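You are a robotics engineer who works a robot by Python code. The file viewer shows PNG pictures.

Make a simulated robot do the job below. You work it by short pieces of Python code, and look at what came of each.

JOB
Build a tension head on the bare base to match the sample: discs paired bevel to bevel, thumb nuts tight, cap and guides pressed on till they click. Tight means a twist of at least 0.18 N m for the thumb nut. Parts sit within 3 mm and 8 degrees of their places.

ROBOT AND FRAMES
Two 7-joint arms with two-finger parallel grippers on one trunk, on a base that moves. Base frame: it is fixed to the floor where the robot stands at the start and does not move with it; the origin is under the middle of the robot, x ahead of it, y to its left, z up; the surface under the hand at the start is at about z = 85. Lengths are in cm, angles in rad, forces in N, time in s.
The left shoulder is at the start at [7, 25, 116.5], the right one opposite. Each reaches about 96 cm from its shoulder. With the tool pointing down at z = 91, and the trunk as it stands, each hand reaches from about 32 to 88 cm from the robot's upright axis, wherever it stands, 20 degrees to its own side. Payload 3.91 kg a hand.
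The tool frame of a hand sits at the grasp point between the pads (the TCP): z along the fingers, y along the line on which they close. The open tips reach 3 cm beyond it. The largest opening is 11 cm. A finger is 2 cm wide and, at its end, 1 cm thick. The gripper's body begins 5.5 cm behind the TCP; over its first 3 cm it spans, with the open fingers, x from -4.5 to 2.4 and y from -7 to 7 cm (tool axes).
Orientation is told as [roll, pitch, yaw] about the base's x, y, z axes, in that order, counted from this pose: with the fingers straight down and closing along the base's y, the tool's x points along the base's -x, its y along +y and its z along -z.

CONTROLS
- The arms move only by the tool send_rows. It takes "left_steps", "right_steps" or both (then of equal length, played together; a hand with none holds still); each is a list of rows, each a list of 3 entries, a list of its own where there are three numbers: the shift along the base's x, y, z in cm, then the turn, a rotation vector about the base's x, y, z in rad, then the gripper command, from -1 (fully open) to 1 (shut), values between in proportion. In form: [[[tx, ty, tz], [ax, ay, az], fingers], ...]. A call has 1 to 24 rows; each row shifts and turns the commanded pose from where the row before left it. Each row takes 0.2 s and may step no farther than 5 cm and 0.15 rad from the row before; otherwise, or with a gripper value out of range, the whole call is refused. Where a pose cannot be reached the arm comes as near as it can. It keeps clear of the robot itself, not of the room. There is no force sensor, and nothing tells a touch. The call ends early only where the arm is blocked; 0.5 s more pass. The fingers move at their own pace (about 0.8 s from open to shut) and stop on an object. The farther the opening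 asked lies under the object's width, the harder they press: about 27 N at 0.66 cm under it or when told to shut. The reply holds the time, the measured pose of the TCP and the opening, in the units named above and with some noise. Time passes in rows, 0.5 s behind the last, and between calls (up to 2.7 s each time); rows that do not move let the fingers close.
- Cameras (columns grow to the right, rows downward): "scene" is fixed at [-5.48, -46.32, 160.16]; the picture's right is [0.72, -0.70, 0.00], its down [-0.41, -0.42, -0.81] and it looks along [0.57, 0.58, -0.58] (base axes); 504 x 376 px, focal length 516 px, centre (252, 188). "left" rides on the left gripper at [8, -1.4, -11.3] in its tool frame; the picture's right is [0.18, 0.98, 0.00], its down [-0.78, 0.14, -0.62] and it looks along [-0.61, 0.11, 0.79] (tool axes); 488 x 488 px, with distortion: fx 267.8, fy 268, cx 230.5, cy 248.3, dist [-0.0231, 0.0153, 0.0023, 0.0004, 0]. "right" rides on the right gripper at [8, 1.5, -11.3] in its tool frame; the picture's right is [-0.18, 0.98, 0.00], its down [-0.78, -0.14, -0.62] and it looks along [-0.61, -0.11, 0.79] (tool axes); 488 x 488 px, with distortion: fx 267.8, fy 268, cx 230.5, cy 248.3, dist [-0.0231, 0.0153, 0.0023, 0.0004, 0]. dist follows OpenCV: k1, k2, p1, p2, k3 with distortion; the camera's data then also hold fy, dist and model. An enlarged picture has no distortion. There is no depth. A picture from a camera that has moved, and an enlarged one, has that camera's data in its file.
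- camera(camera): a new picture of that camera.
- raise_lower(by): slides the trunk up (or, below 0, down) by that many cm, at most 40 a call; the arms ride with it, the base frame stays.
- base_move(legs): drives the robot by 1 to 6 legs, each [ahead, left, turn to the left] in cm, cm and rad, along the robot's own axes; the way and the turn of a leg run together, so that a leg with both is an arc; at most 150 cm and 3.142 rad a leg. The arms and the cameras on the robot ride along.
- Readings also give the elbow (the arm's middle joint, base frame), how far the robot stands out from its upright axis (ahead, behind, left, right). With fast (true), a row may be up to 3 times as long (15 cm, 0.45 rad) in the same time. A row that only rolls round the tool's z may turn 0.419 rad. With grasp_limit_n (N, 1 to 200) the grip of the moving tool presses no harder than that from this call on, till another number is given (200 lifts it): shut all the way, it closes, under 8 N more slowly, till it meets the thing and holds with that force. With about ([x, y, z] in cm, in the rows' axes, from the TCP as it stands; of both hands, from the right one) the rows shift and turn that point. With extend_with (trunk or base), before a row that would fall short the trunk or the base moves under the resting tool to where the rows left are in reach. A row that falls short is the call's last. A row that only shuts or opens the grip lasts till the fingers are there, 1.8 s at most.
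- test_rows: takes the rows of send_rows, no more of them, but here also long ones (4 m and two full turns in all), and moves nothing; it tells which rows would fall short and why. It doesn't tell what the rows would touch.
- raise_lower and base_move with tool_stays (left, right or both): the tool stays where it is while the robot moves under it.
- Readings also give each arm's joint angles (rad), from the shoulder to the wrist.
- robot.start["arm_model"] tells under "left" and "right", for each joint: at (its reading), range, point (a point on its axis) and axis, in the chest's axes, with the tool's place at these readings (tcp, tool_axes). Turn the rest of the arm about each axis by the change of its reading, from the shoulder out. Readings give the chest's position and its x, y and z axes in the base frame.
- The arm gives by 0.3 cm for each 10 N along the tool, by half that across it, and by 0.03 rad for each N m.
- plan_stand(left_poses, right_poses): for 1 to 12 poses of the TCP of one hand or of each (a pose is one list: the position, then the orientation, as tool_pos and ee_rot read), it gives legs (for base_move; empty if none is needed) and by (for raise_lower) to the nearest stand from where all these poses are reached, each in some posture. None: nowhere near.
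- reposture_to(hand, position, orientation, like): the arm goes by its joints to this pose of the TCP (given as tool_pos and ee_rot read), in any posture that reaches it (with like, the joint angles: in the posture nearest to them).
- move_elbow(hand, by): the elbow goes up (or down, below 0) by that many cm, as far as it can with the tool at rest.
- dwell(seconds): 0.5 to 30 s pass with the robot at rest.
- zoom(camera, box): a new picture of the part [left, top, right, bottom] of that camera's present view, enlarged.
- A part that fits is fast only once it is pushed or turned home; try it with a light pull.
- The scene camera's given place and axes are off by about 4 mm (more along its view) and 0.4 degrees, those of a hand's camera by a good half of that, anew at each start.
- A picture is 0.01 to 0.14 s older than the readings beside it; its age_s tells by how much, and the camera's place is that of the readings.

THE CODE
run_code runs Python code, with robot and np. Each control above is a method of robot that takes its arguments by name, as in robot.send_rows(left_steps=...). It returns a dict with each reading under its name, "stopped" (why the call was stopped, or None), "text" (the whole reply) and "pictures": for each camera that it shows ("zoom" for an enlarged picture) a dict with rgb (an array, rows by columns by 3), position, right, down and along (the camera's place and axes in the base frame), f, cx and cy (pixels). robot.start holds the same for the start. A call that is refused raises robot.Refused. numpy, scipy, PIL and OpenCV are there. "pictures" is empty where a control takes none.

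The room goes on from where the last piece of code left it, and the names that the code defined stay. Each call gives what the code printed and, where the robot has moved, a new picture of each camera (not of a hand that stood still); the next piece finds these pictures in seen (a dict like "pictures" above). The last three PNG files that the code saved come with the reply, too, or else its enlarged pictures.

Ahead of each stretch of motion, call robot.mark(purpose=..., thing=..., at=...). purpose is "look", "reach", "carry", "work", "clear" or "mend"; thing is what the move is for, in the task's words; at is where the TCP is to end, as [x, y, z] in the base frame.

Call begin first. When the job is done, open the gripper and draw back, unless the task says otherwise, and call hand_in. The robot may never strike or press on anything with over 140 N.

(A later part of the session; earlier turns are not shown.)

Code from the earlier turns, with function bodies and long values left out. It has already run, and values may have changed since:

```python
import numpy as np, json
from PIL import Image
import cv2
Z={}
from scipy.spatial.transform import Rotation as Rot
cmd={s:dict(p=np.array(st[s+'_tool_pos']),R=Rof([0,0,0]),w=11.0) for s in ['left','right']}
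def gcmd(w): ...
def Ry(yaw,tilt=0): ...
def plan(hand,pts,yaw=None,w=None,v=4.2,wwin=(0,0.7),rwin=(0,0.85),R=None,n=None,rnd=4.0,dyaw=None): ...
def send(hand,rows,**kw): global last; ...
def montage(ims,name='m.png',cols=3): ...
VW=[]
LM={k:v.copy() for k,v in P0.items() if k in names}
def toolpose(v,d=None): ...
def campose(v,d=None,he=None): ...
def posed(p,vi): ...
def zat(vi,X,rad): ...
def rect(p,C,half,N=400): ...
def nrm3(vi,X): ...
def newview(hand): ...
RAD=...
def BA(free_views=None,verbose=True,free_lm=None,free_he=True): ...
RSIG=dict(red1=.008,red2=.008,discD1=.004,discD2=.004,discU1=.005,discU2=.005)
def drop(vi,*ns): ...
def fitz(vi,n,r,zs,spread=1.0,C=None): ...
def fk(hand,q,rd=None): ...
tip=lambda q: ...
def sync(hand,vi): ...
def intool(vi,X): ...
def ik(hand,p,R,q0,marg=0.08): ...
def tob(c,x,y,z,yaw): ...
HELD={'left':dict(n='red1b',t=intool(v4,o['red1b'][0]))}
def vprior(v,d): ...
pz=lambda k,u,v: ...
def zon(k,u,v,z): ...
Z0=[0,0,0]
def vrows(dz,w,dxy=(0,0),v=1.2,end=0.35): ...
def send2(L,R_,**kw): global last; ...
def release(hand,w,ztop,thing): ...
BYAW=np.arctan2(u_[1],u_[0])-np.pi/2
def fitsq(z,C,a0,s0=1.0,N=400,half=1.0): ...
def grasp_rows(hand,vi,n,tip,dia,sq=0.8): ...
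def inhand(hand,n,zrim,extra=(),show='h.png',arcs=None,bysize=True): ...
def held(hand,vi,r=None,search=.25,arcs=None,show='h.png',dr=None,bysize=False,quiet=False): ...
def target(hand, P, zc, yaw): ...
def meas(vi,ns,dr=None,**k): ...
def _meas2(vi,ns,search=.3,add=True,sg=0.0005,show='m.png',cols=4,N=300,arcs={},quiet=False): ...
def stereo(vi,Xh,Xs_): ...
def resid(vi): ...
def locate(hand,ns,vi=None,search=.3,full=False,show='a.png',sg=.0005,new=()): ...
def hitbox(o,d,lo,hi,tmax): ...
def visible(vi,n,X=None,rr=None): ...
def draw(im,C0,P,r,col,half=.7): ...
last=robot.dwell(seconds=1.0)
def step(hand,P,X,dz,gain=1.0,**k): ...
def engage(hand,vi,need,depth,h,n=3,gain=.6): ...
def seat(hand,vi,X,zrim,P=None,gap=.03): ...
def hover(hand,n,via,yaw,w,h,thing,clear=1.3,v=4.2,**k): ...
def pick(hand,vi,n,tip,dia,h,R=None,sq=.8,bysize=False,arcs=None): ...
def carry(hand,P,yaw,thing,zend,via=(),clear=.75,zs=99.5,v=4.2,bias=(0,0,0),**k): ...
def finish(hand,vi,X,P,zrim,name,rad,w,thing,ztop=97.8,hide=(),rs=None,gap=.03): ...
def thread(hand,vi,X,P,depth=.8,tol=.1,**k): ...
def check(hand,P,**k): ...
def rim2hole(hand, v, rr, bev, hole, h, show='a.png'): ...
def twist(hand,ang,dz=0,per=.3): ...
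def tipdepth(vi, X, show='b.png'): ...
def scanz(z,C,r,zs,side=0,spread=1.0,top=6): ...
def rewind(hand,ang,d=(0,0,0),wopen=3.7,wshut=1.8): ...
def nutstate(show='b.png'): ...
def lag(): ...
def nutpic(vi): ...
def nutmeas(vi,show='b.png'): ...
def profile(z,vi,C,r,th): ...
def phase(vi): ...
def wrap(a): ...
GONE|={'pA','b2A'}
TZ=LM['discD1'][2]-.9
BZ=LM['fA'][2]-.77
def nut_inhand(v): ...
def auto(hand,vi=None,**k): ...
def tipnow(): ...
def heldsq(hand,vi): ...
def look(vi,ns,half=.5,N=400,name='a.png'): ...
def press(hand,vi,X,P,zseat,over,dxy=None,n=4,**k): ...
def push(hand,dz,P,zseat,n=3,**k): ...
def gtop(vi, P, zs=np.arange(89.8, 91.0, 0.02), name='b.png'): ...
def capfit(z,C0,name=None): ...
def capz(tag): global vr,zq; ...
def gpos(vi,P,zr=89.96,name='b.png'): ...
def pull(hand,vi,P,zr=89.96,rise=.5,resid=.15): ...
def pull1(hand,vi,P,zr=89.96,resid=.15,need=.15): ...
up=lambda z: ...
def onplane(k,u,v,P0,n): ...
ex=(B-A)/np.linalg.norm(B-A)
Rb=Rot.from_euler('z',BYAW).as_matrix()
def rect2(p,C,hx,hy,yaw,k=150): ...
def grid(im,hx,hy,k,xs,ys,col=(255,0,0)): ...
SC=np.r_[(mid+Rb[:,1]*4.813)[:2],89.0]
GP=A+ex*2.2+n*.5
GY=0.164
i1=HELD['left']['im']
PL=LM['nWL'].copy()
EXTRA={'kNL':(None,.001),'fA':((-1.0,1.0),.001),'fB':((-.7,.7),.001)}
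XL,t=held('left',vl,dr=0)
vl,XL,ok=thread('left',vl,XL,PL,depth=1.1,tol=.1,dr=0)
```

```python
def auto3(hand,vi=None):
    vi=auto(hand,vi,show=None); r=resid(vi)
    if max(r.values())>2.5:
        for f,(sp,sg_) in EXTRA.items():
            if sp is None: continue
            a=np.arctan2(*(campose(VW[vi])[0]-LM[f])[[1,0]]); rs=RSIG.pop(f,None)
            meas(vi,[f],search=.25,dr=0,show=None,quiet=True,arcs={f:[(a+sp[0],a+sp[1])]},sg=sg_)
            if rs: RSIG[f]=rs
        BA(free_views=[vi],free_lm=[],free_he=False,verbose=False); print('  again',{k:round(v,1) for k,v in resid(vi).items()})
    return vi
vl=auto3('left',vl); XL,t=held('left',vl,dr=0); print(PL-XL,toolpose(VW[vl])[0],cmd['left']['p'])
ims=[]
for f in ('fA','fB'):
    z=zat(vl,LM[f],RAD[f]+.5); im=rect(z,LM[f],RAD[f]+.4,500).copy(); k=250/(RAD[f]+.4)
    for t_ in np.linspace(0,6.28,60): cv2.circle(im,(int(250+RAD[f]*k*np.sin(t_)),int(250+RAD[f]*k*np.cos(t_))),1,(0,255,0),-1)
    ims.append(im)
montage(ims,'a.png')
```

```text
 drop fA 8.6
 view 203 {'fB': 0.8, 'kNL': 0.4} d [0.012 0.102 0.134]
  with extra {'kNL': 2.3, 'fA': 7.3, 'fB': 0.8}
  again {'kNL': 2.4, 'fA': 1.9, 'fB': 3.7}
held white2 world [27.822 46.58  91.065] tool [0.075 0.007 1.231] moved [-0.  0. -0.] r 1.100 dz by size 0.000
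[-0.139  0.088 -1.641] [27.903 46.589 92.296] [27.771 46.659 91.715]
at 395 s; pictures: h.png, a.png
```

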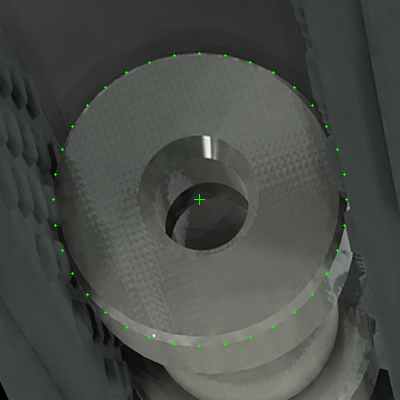

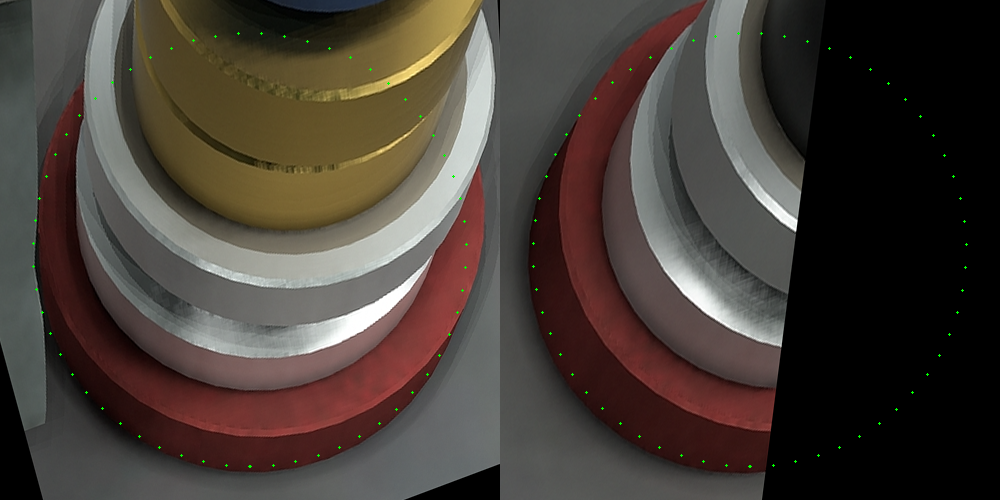

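```python
for f in ('fA','fB'): LM[f+'b']=np.r_[LM[f][:2],BZ+.04]; RAD[f+'b']=RAD[f]; GONE.add(f+'b')
def autoL(hand='left',vi=None):
    global EXTRA
    keep=EXTRA; EXTRA={}; vi=newview(hand) if vi is None else vi; drop(vi,'fA','fB','fAb','fBb'); BA(free_views=[vi],free_lm=[],free_he=False,verbose=False); EXTRA=keep
    for s in (.25,.06):
        meas(vi,['kNL'],search=s,show=None,quiet=True)
        for f,sp in (('fAb',1.0),('fBb',.6)):
            a=np.arctan2(*(campose(VW[vi])[0]-LM[f])[[1,0]]); meas(vi,[f],search=s,dr=0,show=None,quiet=True,arcs={f:[(a-sp,a+sp)]},sg=.001)
        BA(free_views=[vi],free_lm=[],free_he=False,verbose=False)
    print(' view',vi,{k:round(v,1) for k,v in resid(vi).items()}); return vi
vl=autoL('left',vl); XL,t=held('left',vl,dr=0); print(PL-XL,toolpose(VW[vl])[0],cmd['left']['p'])
ims=[]
for f in ('fA','fB'):
    z=zat(vl,LM[f],RAD[f]+.5); im=rect(z,LM[f],RAD[f]+.4,500).copy(); k=250/(RAD[f]+.4)
    for t_ in np.linspace(0,6.28,60): cv2.circle(im,(int(250+RAD[f]*k*np.sin(t_)),int(250+RAD[f]*k*np.cos(t_))),1,(0,255,0),-1)
    ims.append(im)
montage(ims,'a.png')
```

```text
view 203 {'kNL': 0.4, 'fAb': 0.4, 'fBb': 0.4}
held white2 world [27.74  46.65  90.635] tool [0.075 0.007 1.231] moved [0. 0. 0.] r 1.100 dz by size 0.000
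[-0.057  0.018 -1.21 ] [27.823 46.657 91.865] [27.771 46.659 91.715]
at 395 s; pictures: h.png, a.png
```

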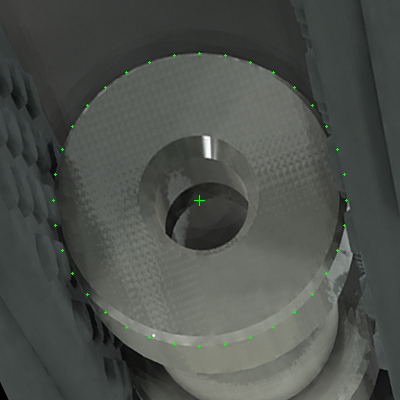

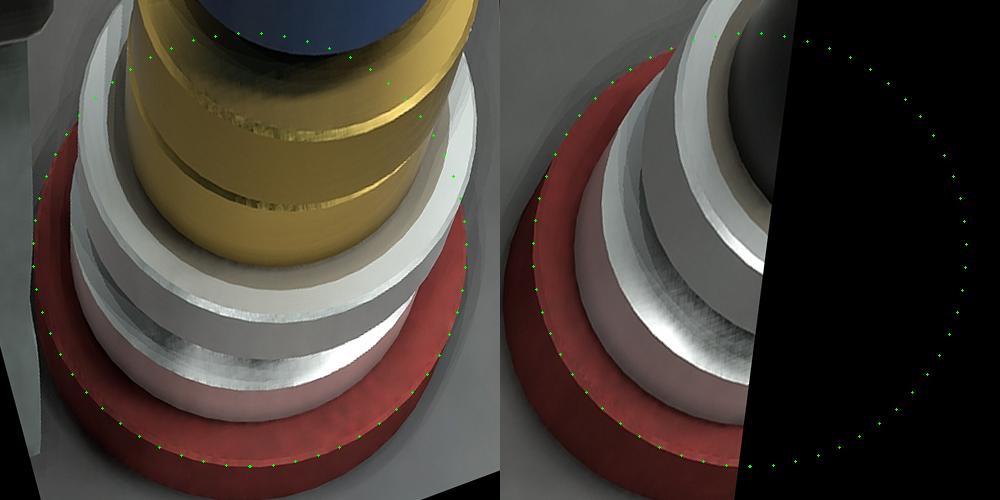

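```python
auto_std=auto
auto=lambda hand,vi=None,**k: autoL(hand,vi)
robot.mark(purpose='work',thing='white guide',at=[27.8,46.7,91.2])
vl,XL=press('left',vl,XL,PL,89.96,.25,n=2,dr=0); print(toolpose(VW[vl])[0],cmd['left']['p']); i1=HELD['left']['im']
vl,XL=push('left',-.65,PL,89.96,n=4,dr=0); print(toolpose(VW[vl])[0],cmd['left']['p']); montage([i1,HELD['left']['im']],'a.png')
```

```text
left t 396.0 pos [27.83 46.77 91.13] err [0.036 0.104 0.189] rot [0.002, 0.004, 0.177] rerr [ 0.001  0.004 -0.005] w 2.1 q [ 1.53  0.74 -1.72  2.38 -1.73  1.47 -1.5 ]
 view 204 {'kNL': 0.1, 'fAb': 0.2, 'fBb': 0.3}
held white2 world [27.693 46.682 89.968] tool [0.073 0.01  1.231] moved [-0.002  0.003 -0.   ] r 1.100 dz by size 0.000
above seat 0.008 off [-0.01  -0.013] force ~9 N
[27.772 46.684 91.199] [27.794 46.666 90.941]
left t 397.2 pos [27.83 46.79 90.98] err [0.036 0.124 0.689] rot [0.0, 0.003, 0.181] rerr [-0.001  0.003 -0.001] w 2.1 q [ 1.52  0.74 -1.73  2.37 -1.73  1.47 -1.5 ]
 view 205 {'kNL': 0.6, 'fAb': 0.7, 'fBb': 0.5}
held white2 world [27.753 46.706 89.875] tool [0.012 0.02  1.231] moved [-0.062  0.014 -0.   ] r 1.100 dz by size 0.000
above seat -0.085 off [-0.07  -0.037] tcp z 91.11
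[27.771 46.687 91.106] [27.794 46.666 90.291]
at 397 s; pictures: scene, left, h.png, a.png
```

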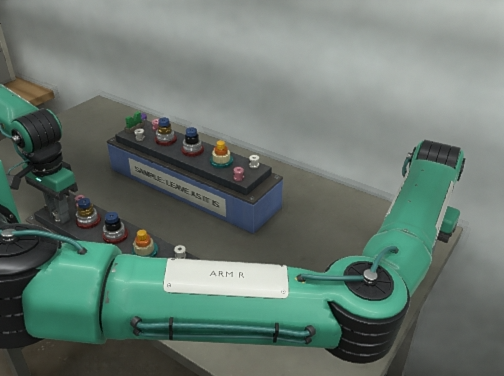

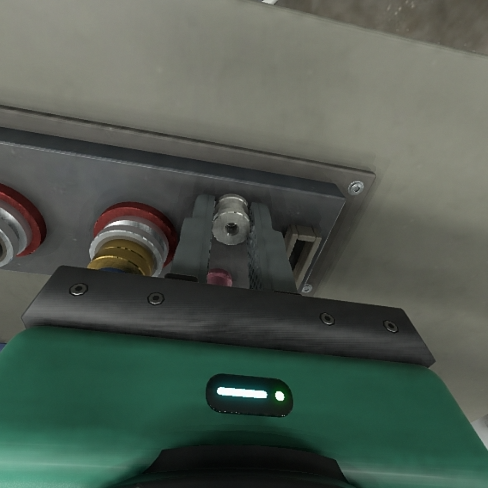

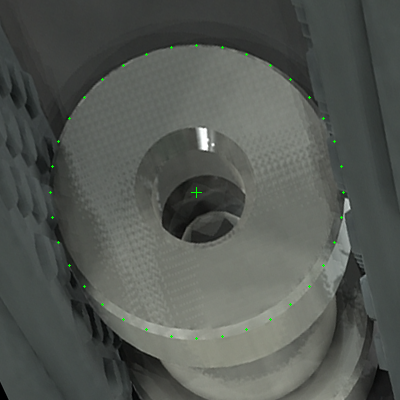

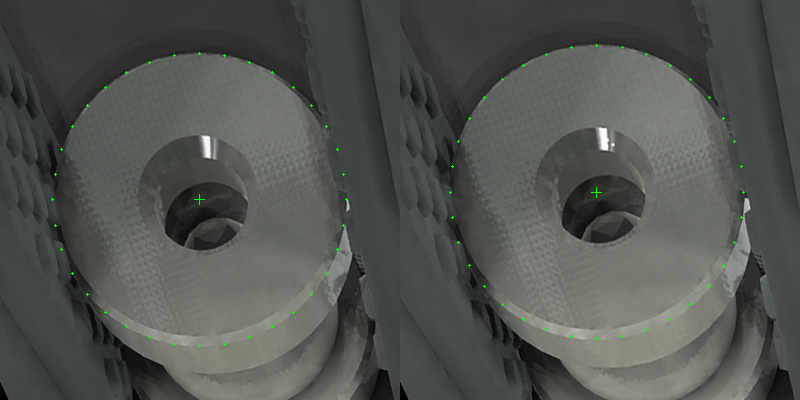

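```python
vl,dh,dp=pull1('left',vl,PL)
```

```text
left t 397.7 pos [27.83 46.8  90.97] err [0.036 0.134 0.014] rot [0.0, 0.005, 0.181] rerr [-0.001  0.005 -0.001] w 2.08 q [ 1.52  0.74 -1.72  2.38 -1.73  1.47 -1.5 ]
left t 398.6 pos [27.84 46.81 90.94] err [ 0.046  0.144 -0.016] rot [-0.004, 0.002, 0.179] rerr [-0.004  0.001 -0.003] w 2.2 q [ 1.52  0.74 -1.72  2.38 -1.73  1.46 -1.5 ]
 view 206 {'kNL': 0.9, 'fAb': 1.5, 'fBb': 0.9}
left t 399.7 pos [27.82 46.68 91.07] err [ 0.026  0.014 -0.286] rot [0.0, 0.003, 0.176] rerr [-0.001  0.003 -0.006] w 2.2 q [ 1.52  0.74 -1.72  2.38 -1.73  1.47 -1.5 ]
 view 207 {'kNL': 0.5, 'fAb': 0.3, 'fBb': 0.4}
hand moved [-0.008 -0.036  0.089] part seems moved [ 0.007 -0.033  0.   ] at [27.691 46.682 89.96 ]
left t 400.5 pos [27.84 46.69 91.46] err [ 0.046  0.024 -0.096] rot [0.0, 0.005, 0.176] rerr [-0.001  0.005 -0.006] w 2.19 q [ 1.53  0.74 -1.72  2.38 -1.72  1.47 -1.49]
 view 208 {'kNL': 0.1, 'fAb': 0.3, 'fBb': 0.3}
hand moved [-0.039 -0.045  0.352] part seems moved [ 0.018 -0.031  0.   ] at [27.702 46.684 89.96 ]
at 401 s; pictures: scene, left, b.png
```

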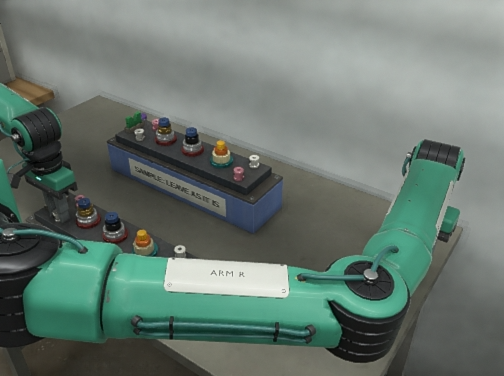

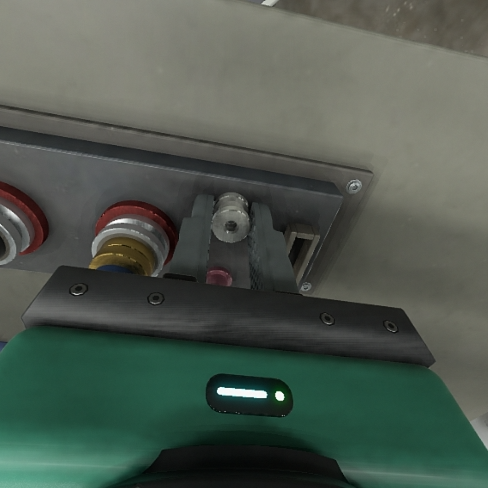

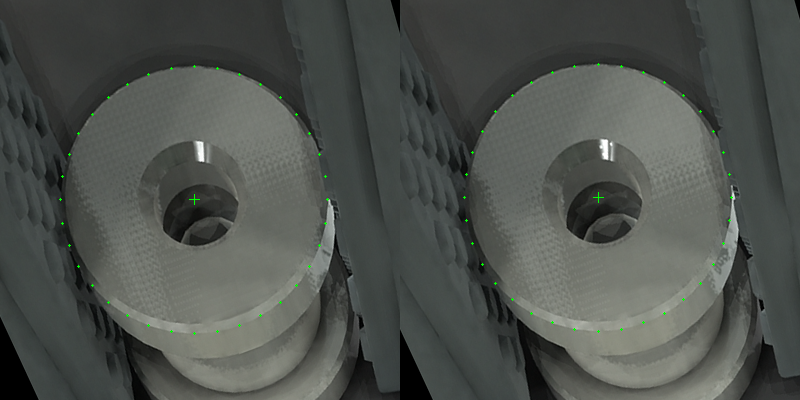

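```python
auto=auto_std; EXTRA={}
vr=newview('right'); BA(free_views=[vr],free_lm=[],free_he=False,verbose=False); print(toolpose(VW[vr])[0],cmd['right']['p'],last['text'])
Z['g1']=zat(vr,np.r_[GP[:2],87.0],3.4); Image.fromarray(Z['g1']['rgb']).resize((976,976),Image.LANCZOS).save('a.png')
ims=[grid(np.clip(rect2(Z['g1'],np.r_[GP[:2],z_],3.1,1.2,GY).astype(float)*1.5,0,255).astype(np.uint8),3.1,1.2,150,[-2.2,2.2,-.9,.9],[-.5,.5]) for z_ in (TZ,TZ+2.3,TZ+3.75)]
Image.fromarray(np.hstack(ims)).save('b.png')
```

```text
[ 69.246 -15.487  93.298] [ 69.364 -15.665  92.9  ] clock: 400.5
left_tool_pos: [27.84, 46.69, 91.46]
left_ee_rot: [0.0, 0.005, 0.176]
left_width: 2.19
left_joint angles: [1.529, 0.735, -1.719, 2.379, -1.719, 1.473, -1.494]
left_elbow: [21.39, 82.69, 114.6]
right_tool_pos: [69.26, -15.44, 93.29]
right_ee_rot: [-0.003, 0.004, 0.163]
right_width: 3.57
right_joint angles: [1.398, 1.021, -1.377, 1.162, -1.674, 1.578, -2.99]
right_elbow: [33.21, -25.16, 112.39]
left joints allow a turn about the tool's z of: [1.396, -4.538]
trunk travel left (down, up): [-59.8, 34.2]
robot x, y, heading: [-6.22, 26.99, 0.183]
stands out: [71.1, 29.0, 57.6, 65.4]
chest position: [-5.85, 26.64, 116.06]
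chest axes: [[0.983, 0.1836, -0.0039], [-0.1836, 0.983, 0.0004], [0.0039, 0.0004, 1.0]]
at 401 s; pictures: a.png, b.png
```

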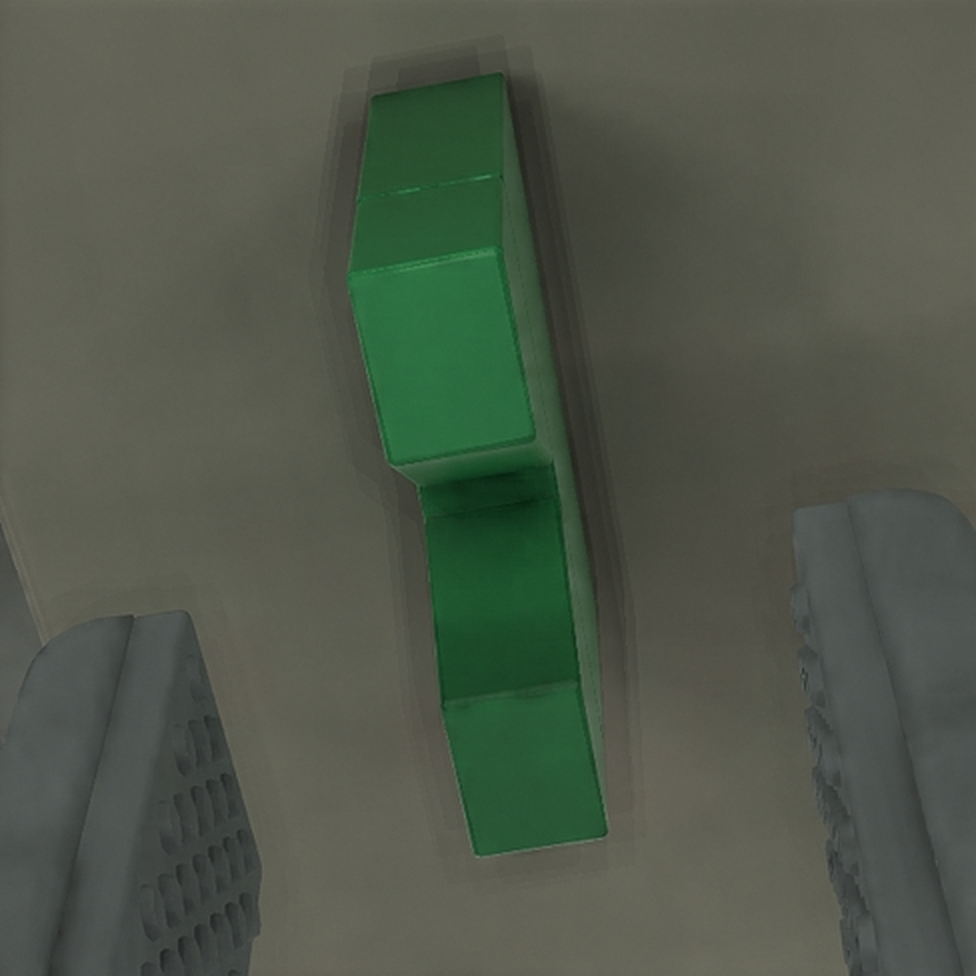

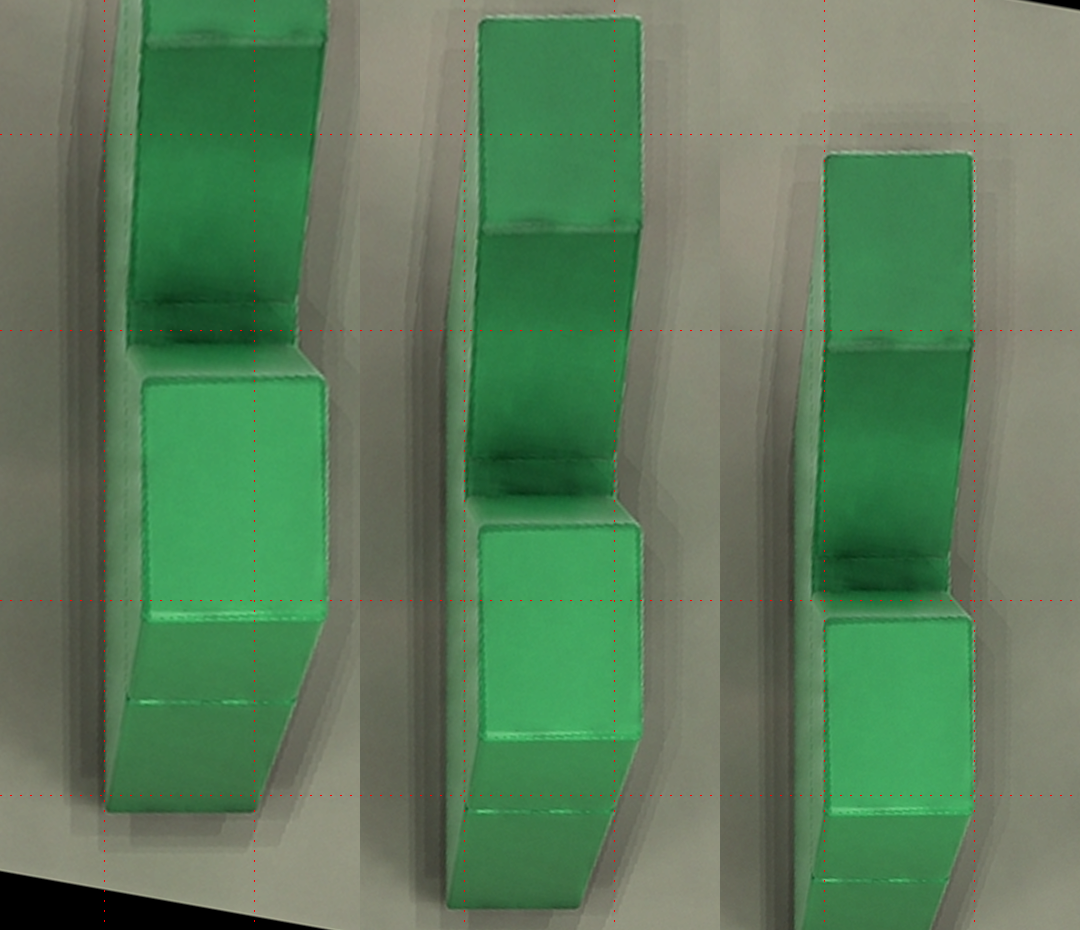

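```python
GP2=GP-.115*ex; sync('left',vl); pl=cmd['left']['p']
robot.mark(purpose='clear',thing='white guide',at=[32,74,103])
send('left',[[Z0,Z0,gcmd(3.6)]],grasp_limit_n=200); HELD['left']=None
vr=newview('right'); BA(free_views=[vr],free_lm=[],free_he=False,verbose=False); sync('right',vr)
d=np.r_[GP2[:2],TZ+3+1.6]-cmd['right']['p']; print(d)
L_=plan('left',[[pl[0],pl[1],101.5],[32,74,103]],yaw=BYAW,w=3.6,v=4.4,rnd=5)
for r_ in L_: r_[2]=gcmd(3.6)
N=len(L_); a=np.ones(N); a[0]=.5; a[-1]=.4; a[-2]=.7; a/=a.sum(); b=np.zeros(N); b[:2]=[.7,.3]
R_=[[[d[0]*bb,d[1]*bb,d[2]*aa],Z0,gcmd(3.6 if i<N-4 else 3.6-.3*(i-N+5))] for i,(aa,bb) in enumerate(zip(a,b))]
print(N,robot.test_rows(right_steps=R_,left_steps=L_)['text'])
robot.mark(purpose='reach',thing='green guide plate',at=[69.3,-15.7,89.4])
send2(L_,R_)
vr=newview('right'); BA(free_views=[vr],free_lm=[],free_he=False,verbose=False); print(toolpose(VW[vr])[0])
Z['g2']=zat(vr,np.r_[GP2[:2],87.0],3.4)
ims=[grid(np.clip(rect2(Z['g2'],np.r_[GP2[:2],z_],3.1,1.6,GY).astype(float)*1.5,0,255).astype(np.uint8),3.1,1.6,150,[-2.2,2.2,-.9,.9],[-.5,.5]) for z_ in (TZ,TZ+3.78)]
Image.fromarray(np.hstack(ims)).save('b.png')
```

```text
left t 401.8 pos [27.79 46.64 91.41] err [ 0.055 -0.042  0.016] rot [0.002, 0.005, 0.176] rerr [ 0.001  0.005 -0.006] w 3.59 q [ 1.53  0.74 -1.72  2.38 -1.72  1.48 -1.5 ]
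[-0.028 -0.065 -3.828]
11 every row is in reach
left t 405.1 pos [ 32.    73.77 103.33] err [ 0.   -0.23  0.33] rot [0.0, 0.005, 0.176] rerr [-0.001  0.005 -0.006] w 3.59 q [ 1.68  1.34 -1.52  2.09 -1.47  1.7  -2.38]
right t 405.1 pos [ 69.19 -15.73  89.3 ] err [-0.061 -0.047 -0.11 ] rot [0.003, 0.005, 0.164] rerr [ 0.002  0.005 -0.   ] w 2.37 q [ 1.34  1.01 -1.4   1.14 -1.67  1.5  -3.  ]
[ 69.205 -15.766  89.272]
at 405 s; pictures: scene, right, left, b.png
```

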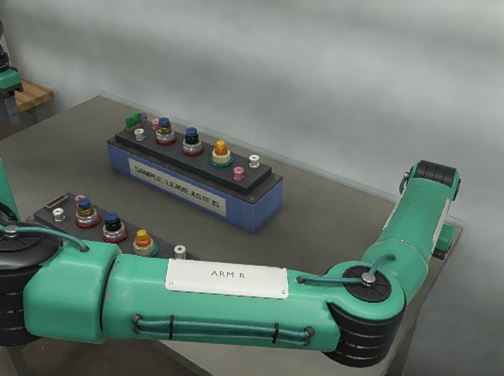

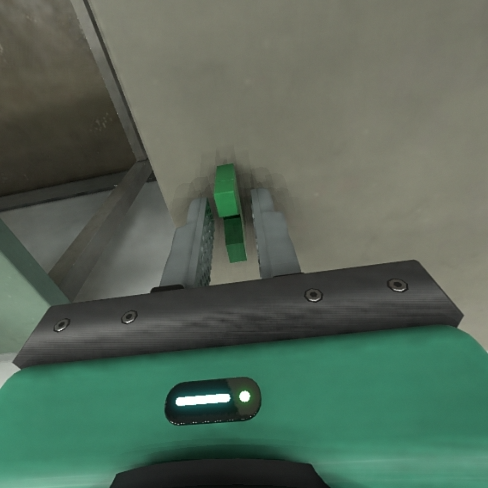

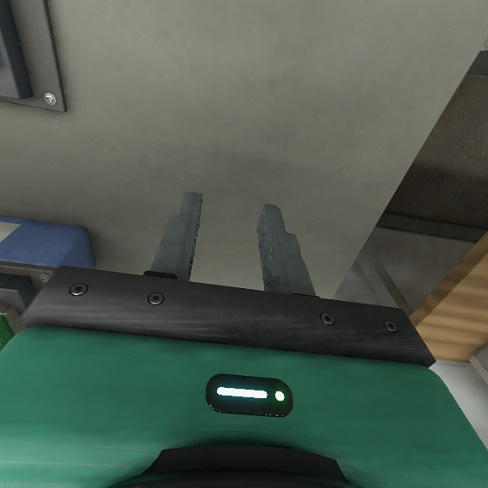

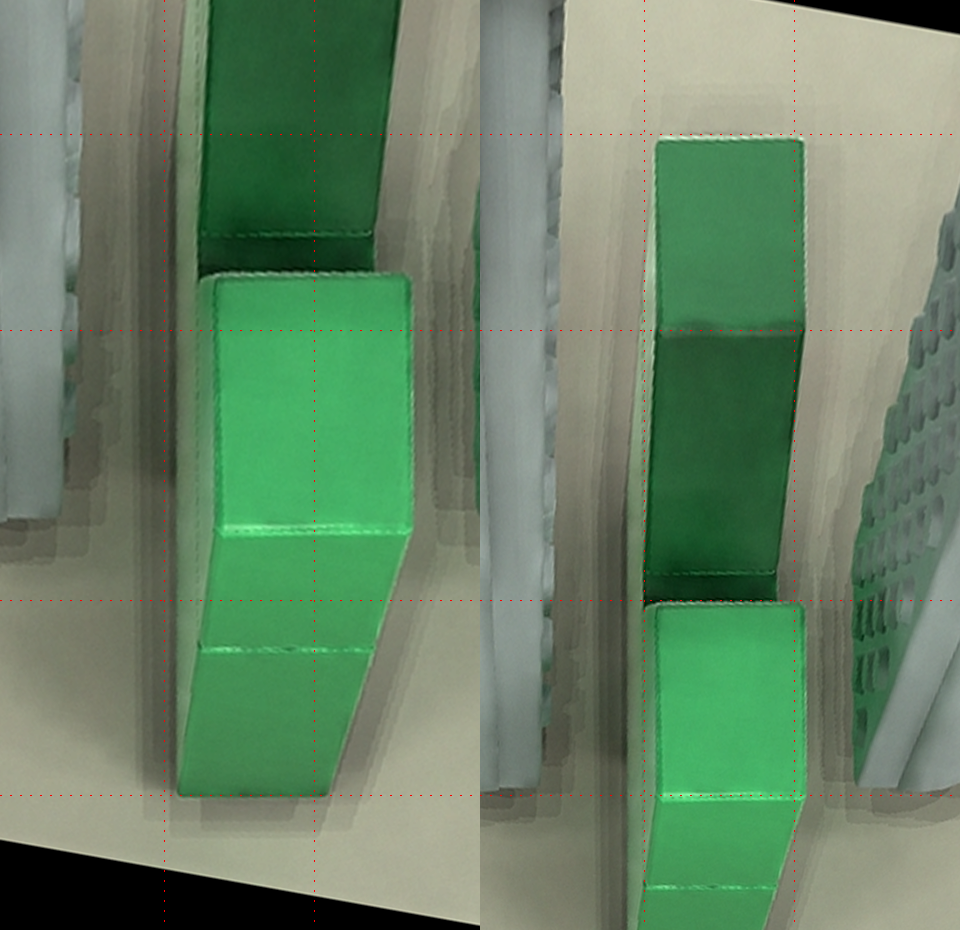

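```python
send('right',[[[0,0,.2],Z0,gcmd(1.7)],[Z0,Z0,gcmd(1.2)],[Z0,Z0,gcmd(.2)]])
vr=newview('right'); BA(free_views=[vr],free_lm=[],free_he=False,verbose=False); pt,Rt=toolpose(VW[vr]); print(pt)
Z['g3']=zat(vr,np.r_[GP2[:2],87.0],3.4); Image.fromarray(Z['g3']['rgb']).resize((976,976),Image.LANCZOS).save('a.png')
ims=[grid(np.clip(rect2(Z['g3'],np.r_[GP2[:2],z_],3.1,1.6,GY).astype(float)*1.5,0,255).astype(np.uint8),3.1,1.6,150,[-2.2,2.2,-.9,.9],[-.5,.5]) for z_ in (TZ,TZ+3.78)]
Image.fromarray(np.hstack(ims)).save('b.png')
```

```text
right t 406.3 pos [ 69.27 -15.68  89.48] err [ 0.019  0.003 -0.13 ] rot [0.002, 0.003, 0.164] rerr [ 0.001  0.003 -0.   ] w 0.95 q [ 1.35  1.01 -1.4   1.14 -1.67  1.5  -3.  ]
[ 69.296 -15.668  89.461]
at 406 s; pictures: scene, right, a.png, b.png
```

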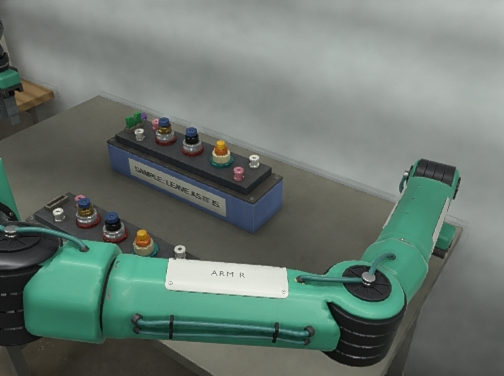

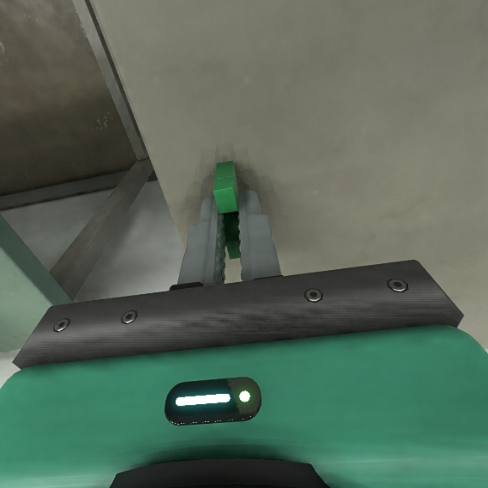

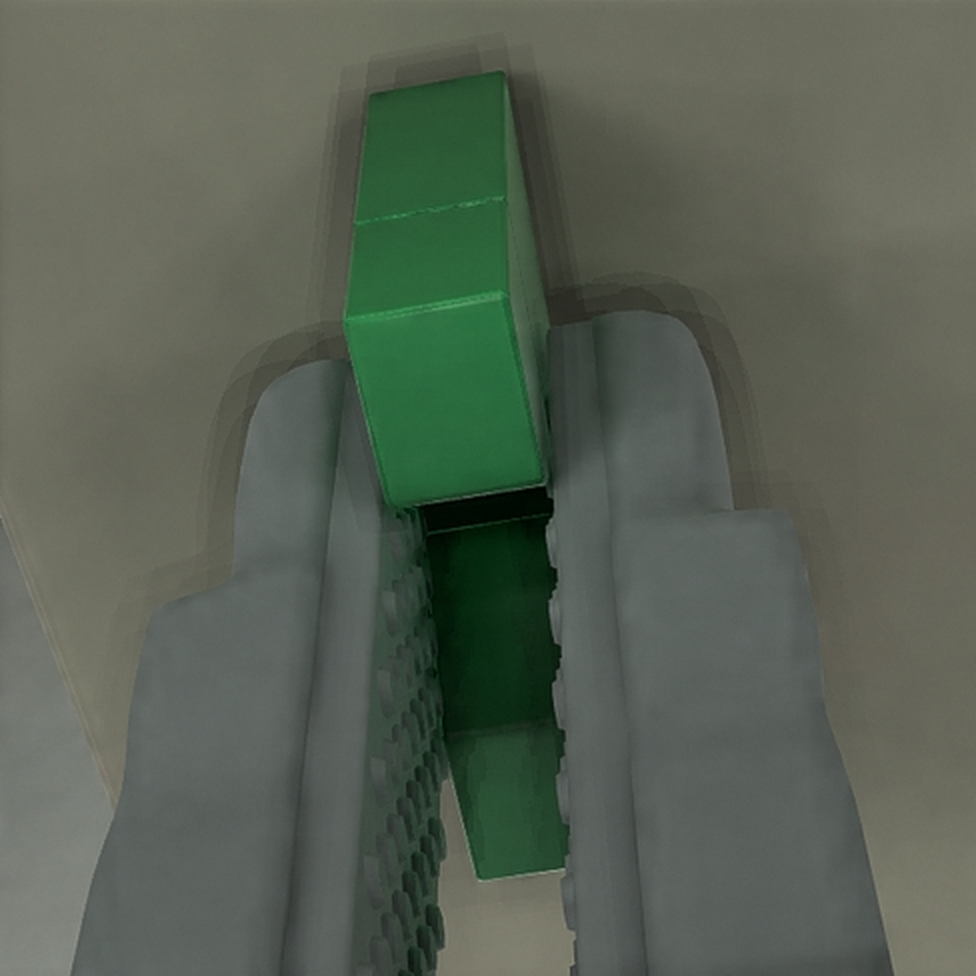

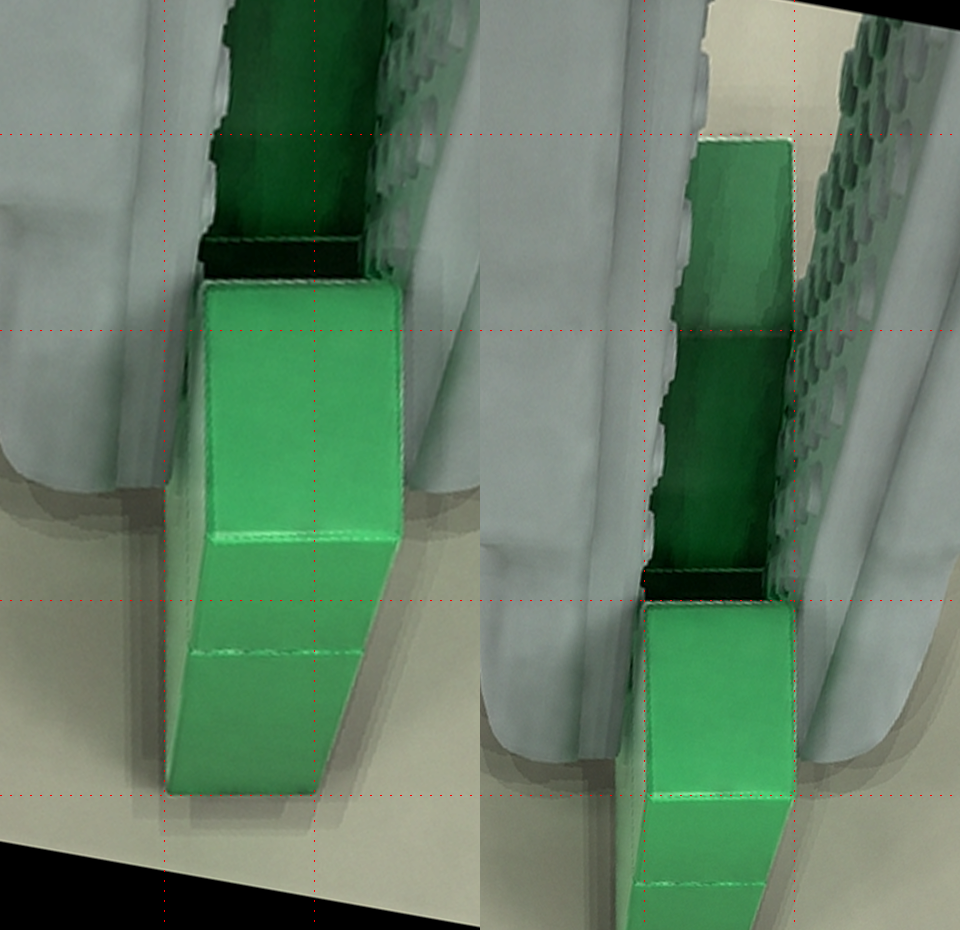

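```python
tb=Rt.T@(np.r_[GP2[:2]-.008*ex[:2],TZ]-pt); Rp=Rt.T@Rot.from_euler('z',GY).as_matrix(); print(tb,Rp)
sync('right',vr); p=cmd['right']['p']
tg=np.r_[SC[:2],89.0+.7]-Ry(BYAW)@tb
rows=plan('right',[[p[0],p[1],99.5],[48,6,101],[tg[0]+.1,tg[1]-.3,100.5],tg],yaw=BYAW,v=4.6,rnd=6)
print(len(rows),tg); 
tr=robot.test_rows(right_steps=rows[:24])['text']; print(tr)
tr2=robot.test_rows(right_steps=[[(np.array(q)-np.array(o)).tolist(),[0,0,(BYAW-GY)/4],.96] for o,q in zip([p,[p[0],p[1],99.5],[48,6,101],[tg[0],tg[1],100.5]],[[p[0],p[1],99.5],[48,6,101],[tg[0],tg[1],100.5],tg-[0,0,2.5]])])['text']; print(tr2)
```

```text
[ 0.043 -0.014  4.65 ] [[-1.    -0.001  0.003]
 [-0.001  1.     0.001]
 [-0.003  0.001 -1.   ]]
23 [29.8   51.962 94.35 ]
every row is in reach
every row is in reach
at 406 s; pictures: scene
```

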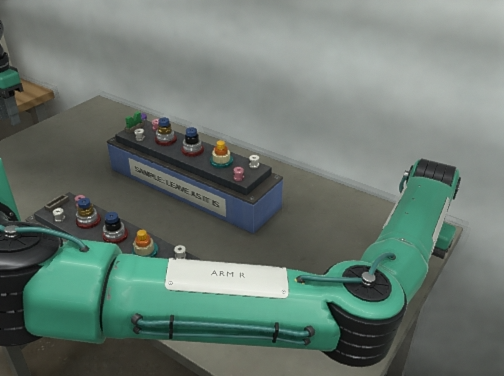

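```python
robot.mark(purpose='carry',thing='green guide plate',at=[29.8,52.0,92.45])
send('right',rows)
HELD['right']=None
vr=newview('right'); BA(free_views=[vr],free_lm=[],free_he=False,verbose=False)
print({n_:round(visible(vr,n_),2) for n_ in ['kNL','kFL','pA','pB','fA','fB']})
Z['g4']=zat(vr,np.r_[SC[:2],90.0],3.6); Image.fromarray(Z['g4']['rgb']).resize((976,976),Image.LANCZOS).save('a.png')
```

```text
right t 412.1 pos [29.75 52.07 94.25] err [-0.05   0.108 -0.1  ] rot [-0.003, -0.002, 0.181] rerr [-0.003 -0.003 -0.001] w 0.95 q [ 1.46 -0.12 -1.55  1.69 -1.68  1.62 -1.34]
{'kNL': np.float64(1.0), 'kFL': np.float64(0.83), 'pA': np.float64(1.0), 'pB': np.float64(0.0), 'fA': np.float64(1.0), 'fB': np.float64(0.42)}
at 412 s; pictures: scene, right, a.png
```

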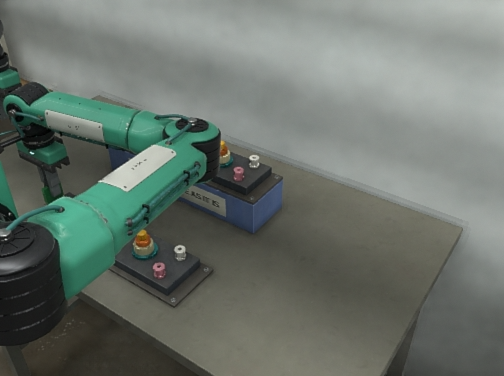

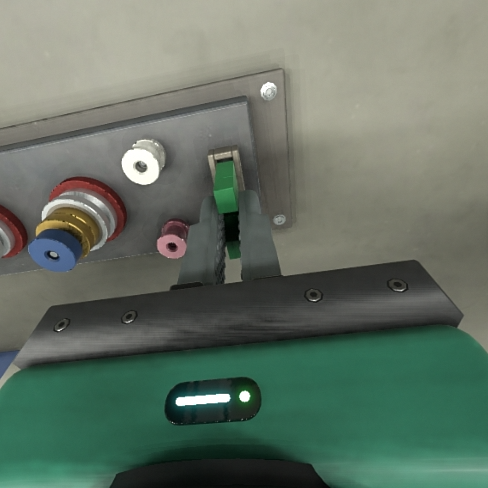

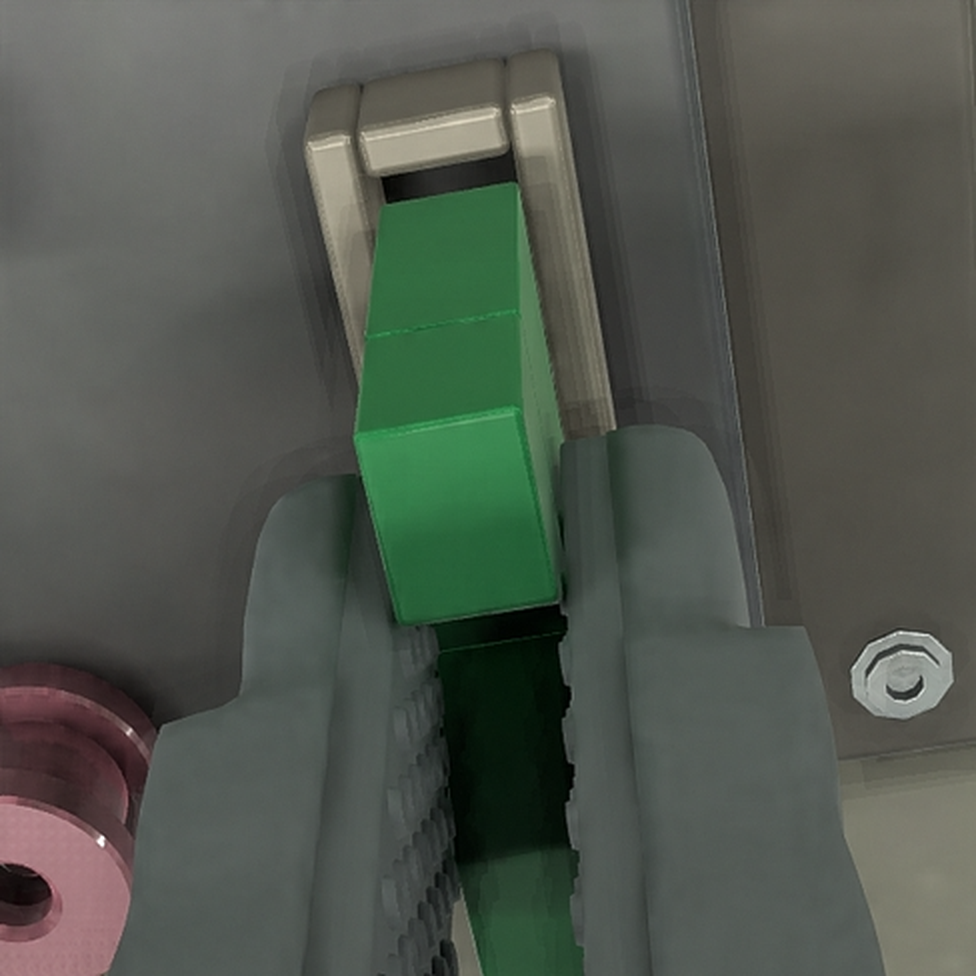

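```python
def autoP(vi=None):
    vi=newview('right') if vi is None else vi; BA(free_views=[vi],free_lm=[],free_he=False,verbose=False)
    for s in (.25,.06):
        f='fAb'; a=np.arctan2(*(campose(VW[vi])[0]-LM[f])[[1,0]]); meas(vi,[f],search=s,dr=0,show=None,quiet=True,arcs={f:[(a-1,a+1)]},sg=.001)
        if s>.1: 
            meas(vi,['kNL'],search=s,show=None,quiet=True)
        else:
            meas(vi,['kNL']+[m for m in ('pA','kFL') if visible(vi,m)>.7],search=s,show=None,quiet=True)
        BA(free_views=[vi],free_lm=[],free_he=False,verbose=False)
    print(' view',vi,{k:round(v,1) for k,v in resid(vi).items()}); return vi
def pstate(vi,name='b.png'):
    pt,Rt=toolpose(VW[vi]); Bc=pt+Rt@tb; Rw=Rb.T@Rt@Rp; off=Rb.T@(Bc-SC); rv=Rot.from_matrix(Rw).as_rotvec()
    print('bottom in slot axes',off,'rot',rv,'tcp',pt)
    z=zat(vi,SC+Rb@[-2.0,0,.3],1.6); Cn=SC+Rb@[-2.0,0,0]
    i1=grid(np.clip(rect2(z,np.r_[Cn[:2],88.96],1.1,1.3,BYAW,200).astype(float)*1.4,0,255).astype(np.uint8),1.1,1.3,200,[-.265,-.665],[-.56,.56,-.96,.96])
    Cp=Bc+Rt@Rp@[-2.0,0,0]
    i2=grid(np.clip(rect2(z,Cp,1.1,1.3,BYAW+rv[2],200).astype(float)*1.4,0,255).astype(np.uint8),1.1,1.3,200,[-.2],[-.5,.5])
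    Image.fromarray(np.hstack([i1,i2])).save(name); return off,rv
vr=autoP(vr); off,rv=pstate(vr)
```

```text
view 213 {'fAb': 0.8, 'kNL': 1.0, 'pA': 0.5, 'kFL': 1.0}
bottom in slot axes [-0.102  0.093  0.63 ] rot [-0.003 -0.004 -0.002] tcp [29.675 52.042 94.281]
at 412 s; pictures: b.png
```

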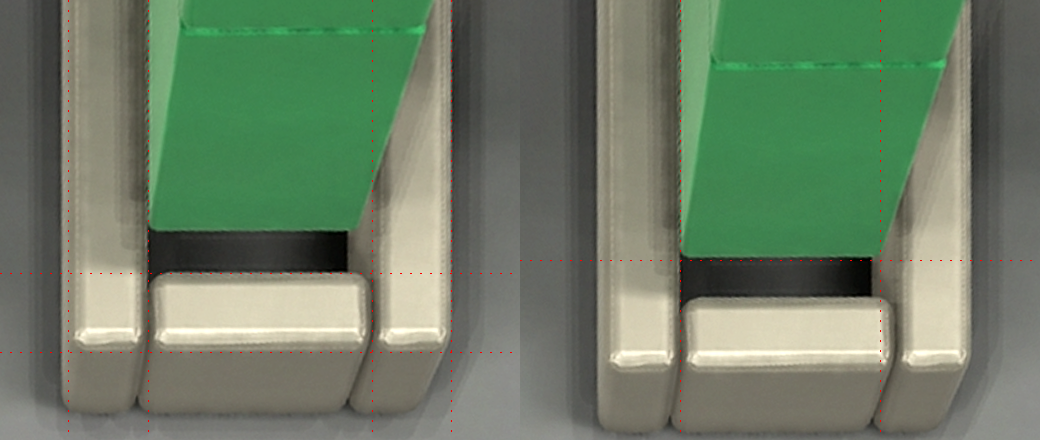

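```python
sync('right',vr); g=gcmd(.2)
def pstep(dz,gain):
    global vr,off,rv
    c=Rb@np.r_[-(off[:2]+[.01,0])*gain,0]
    send('right',[[[c[0],c[1],dz*.5],Z0,g],[[0,0,dz*.5],Z0,g]]); vr=autoP(); off,rv=pstate(vr)
pstep(-.36,.7)
```

```text
right t 412.8 pos [29.85 51.96 93.84] err [ 0.1   -0.029 -0.081] rot [-0.003, -0.002, 0.181] rerr [-0.003 -0.003 -0.001] w 0.95 q [ 1.46 -0.11 -1.55  1.69 -1.68  1.61 -1.34]
 view 214 {'fAb': 0.9, 'kNL': 0.9, 'pA': 0.3, 'kFL': 1.4}
bottom in slot axes [-0.009 -0.127  0.306] rot [-0.004 -0.004 -0.002] tcp [29.809 51.845 93.957]
at 413 s; pictures: scene, right, b.png
```

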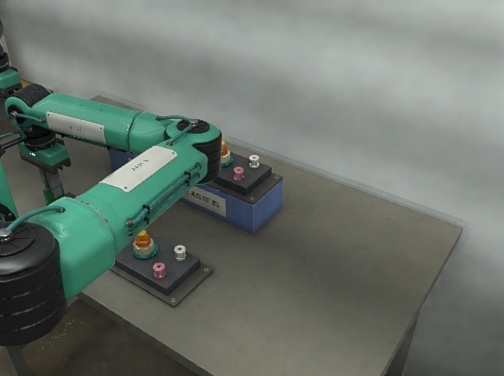

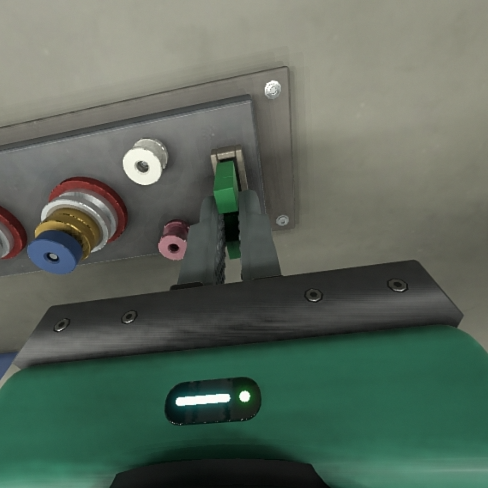

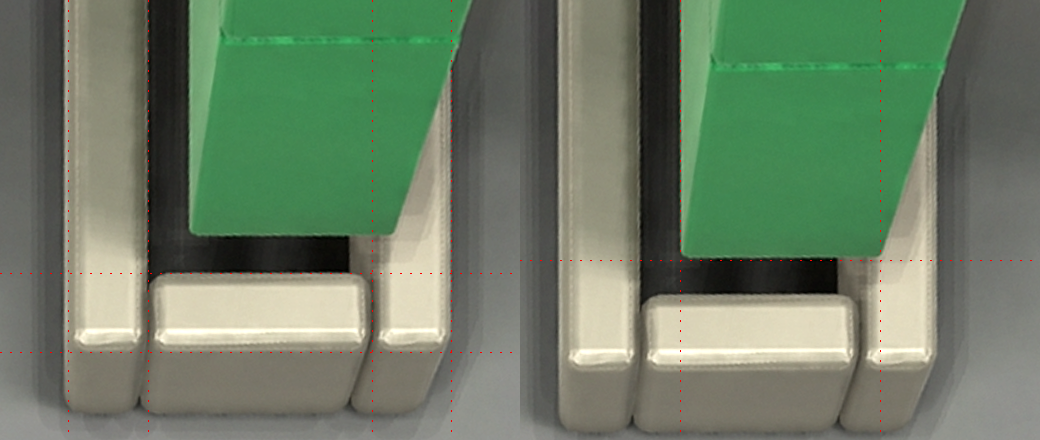

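```python
pstep(-.12,.55)
```

```text
right t 413.6 pos [29.8  51.96 93.82] err [ 0.063 -0.098  0.019] rot [-0.003, -0.002, 0.181] rerr [-0.003 -0.003 -0.001] w 0.95 q [ 1.46 -0.12 -1.56  1.69 -1.68  1.61 -1.34]
 view 215 {'fAb': 0.7, 'kNL': 0.7, 'pA': 0.2, 'kFL': 1.5}
bottom in slot axes [-0.045 -0.072  0.126] rot [-0.003 -0.004 -0.001] tcp [29.76  51.89  93.776]
at 414 s; pictures: scene, b.png
```

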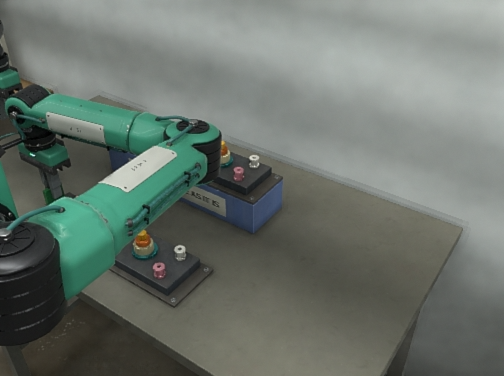

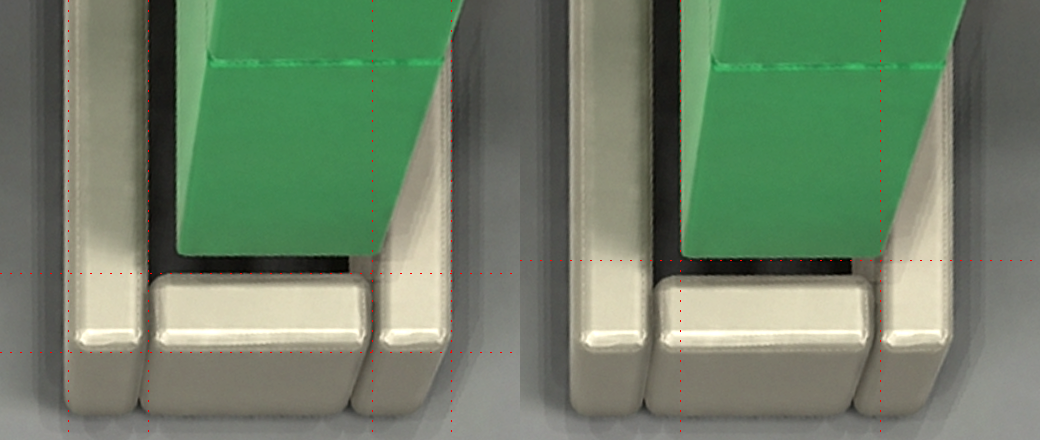

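```python
c=Rb@np.r_[-(off[:2]+[.01,0])*.85,0]
send('right',[[[c[0],c[1],-.03],Z0,g],[[0,0,-.2],Z0,g],[[0,0,-.25],Z0,g]]); vr=autoP(); off,rv=pstate(vr); print(cmd['right']['p'])
```

```text
right t 414.6 pos [29.81 52.01 93.44] err [ 0.055 -0.114  0.119] rot [-0.003, -0.002, 0.181] rerr [-0.003 -0.003 -0.001] w 0.95 q [ 1.45 -0.12 -1.56  1.68 -1.69  1.61 -1.34]
 view 216 {'fAb': 0.8, 'kNL': 0.6, 'pA': 0.3, 'kFL': 1.7}
bottom in slot axes [ 0.04   0.047 -0.316] rot [-0.003 -0.005 -0.002] tcp [29.817 52.022 93.334]
[29.755 52.124 93.321]
at 415 s; pictures: scene, right, b.png
```

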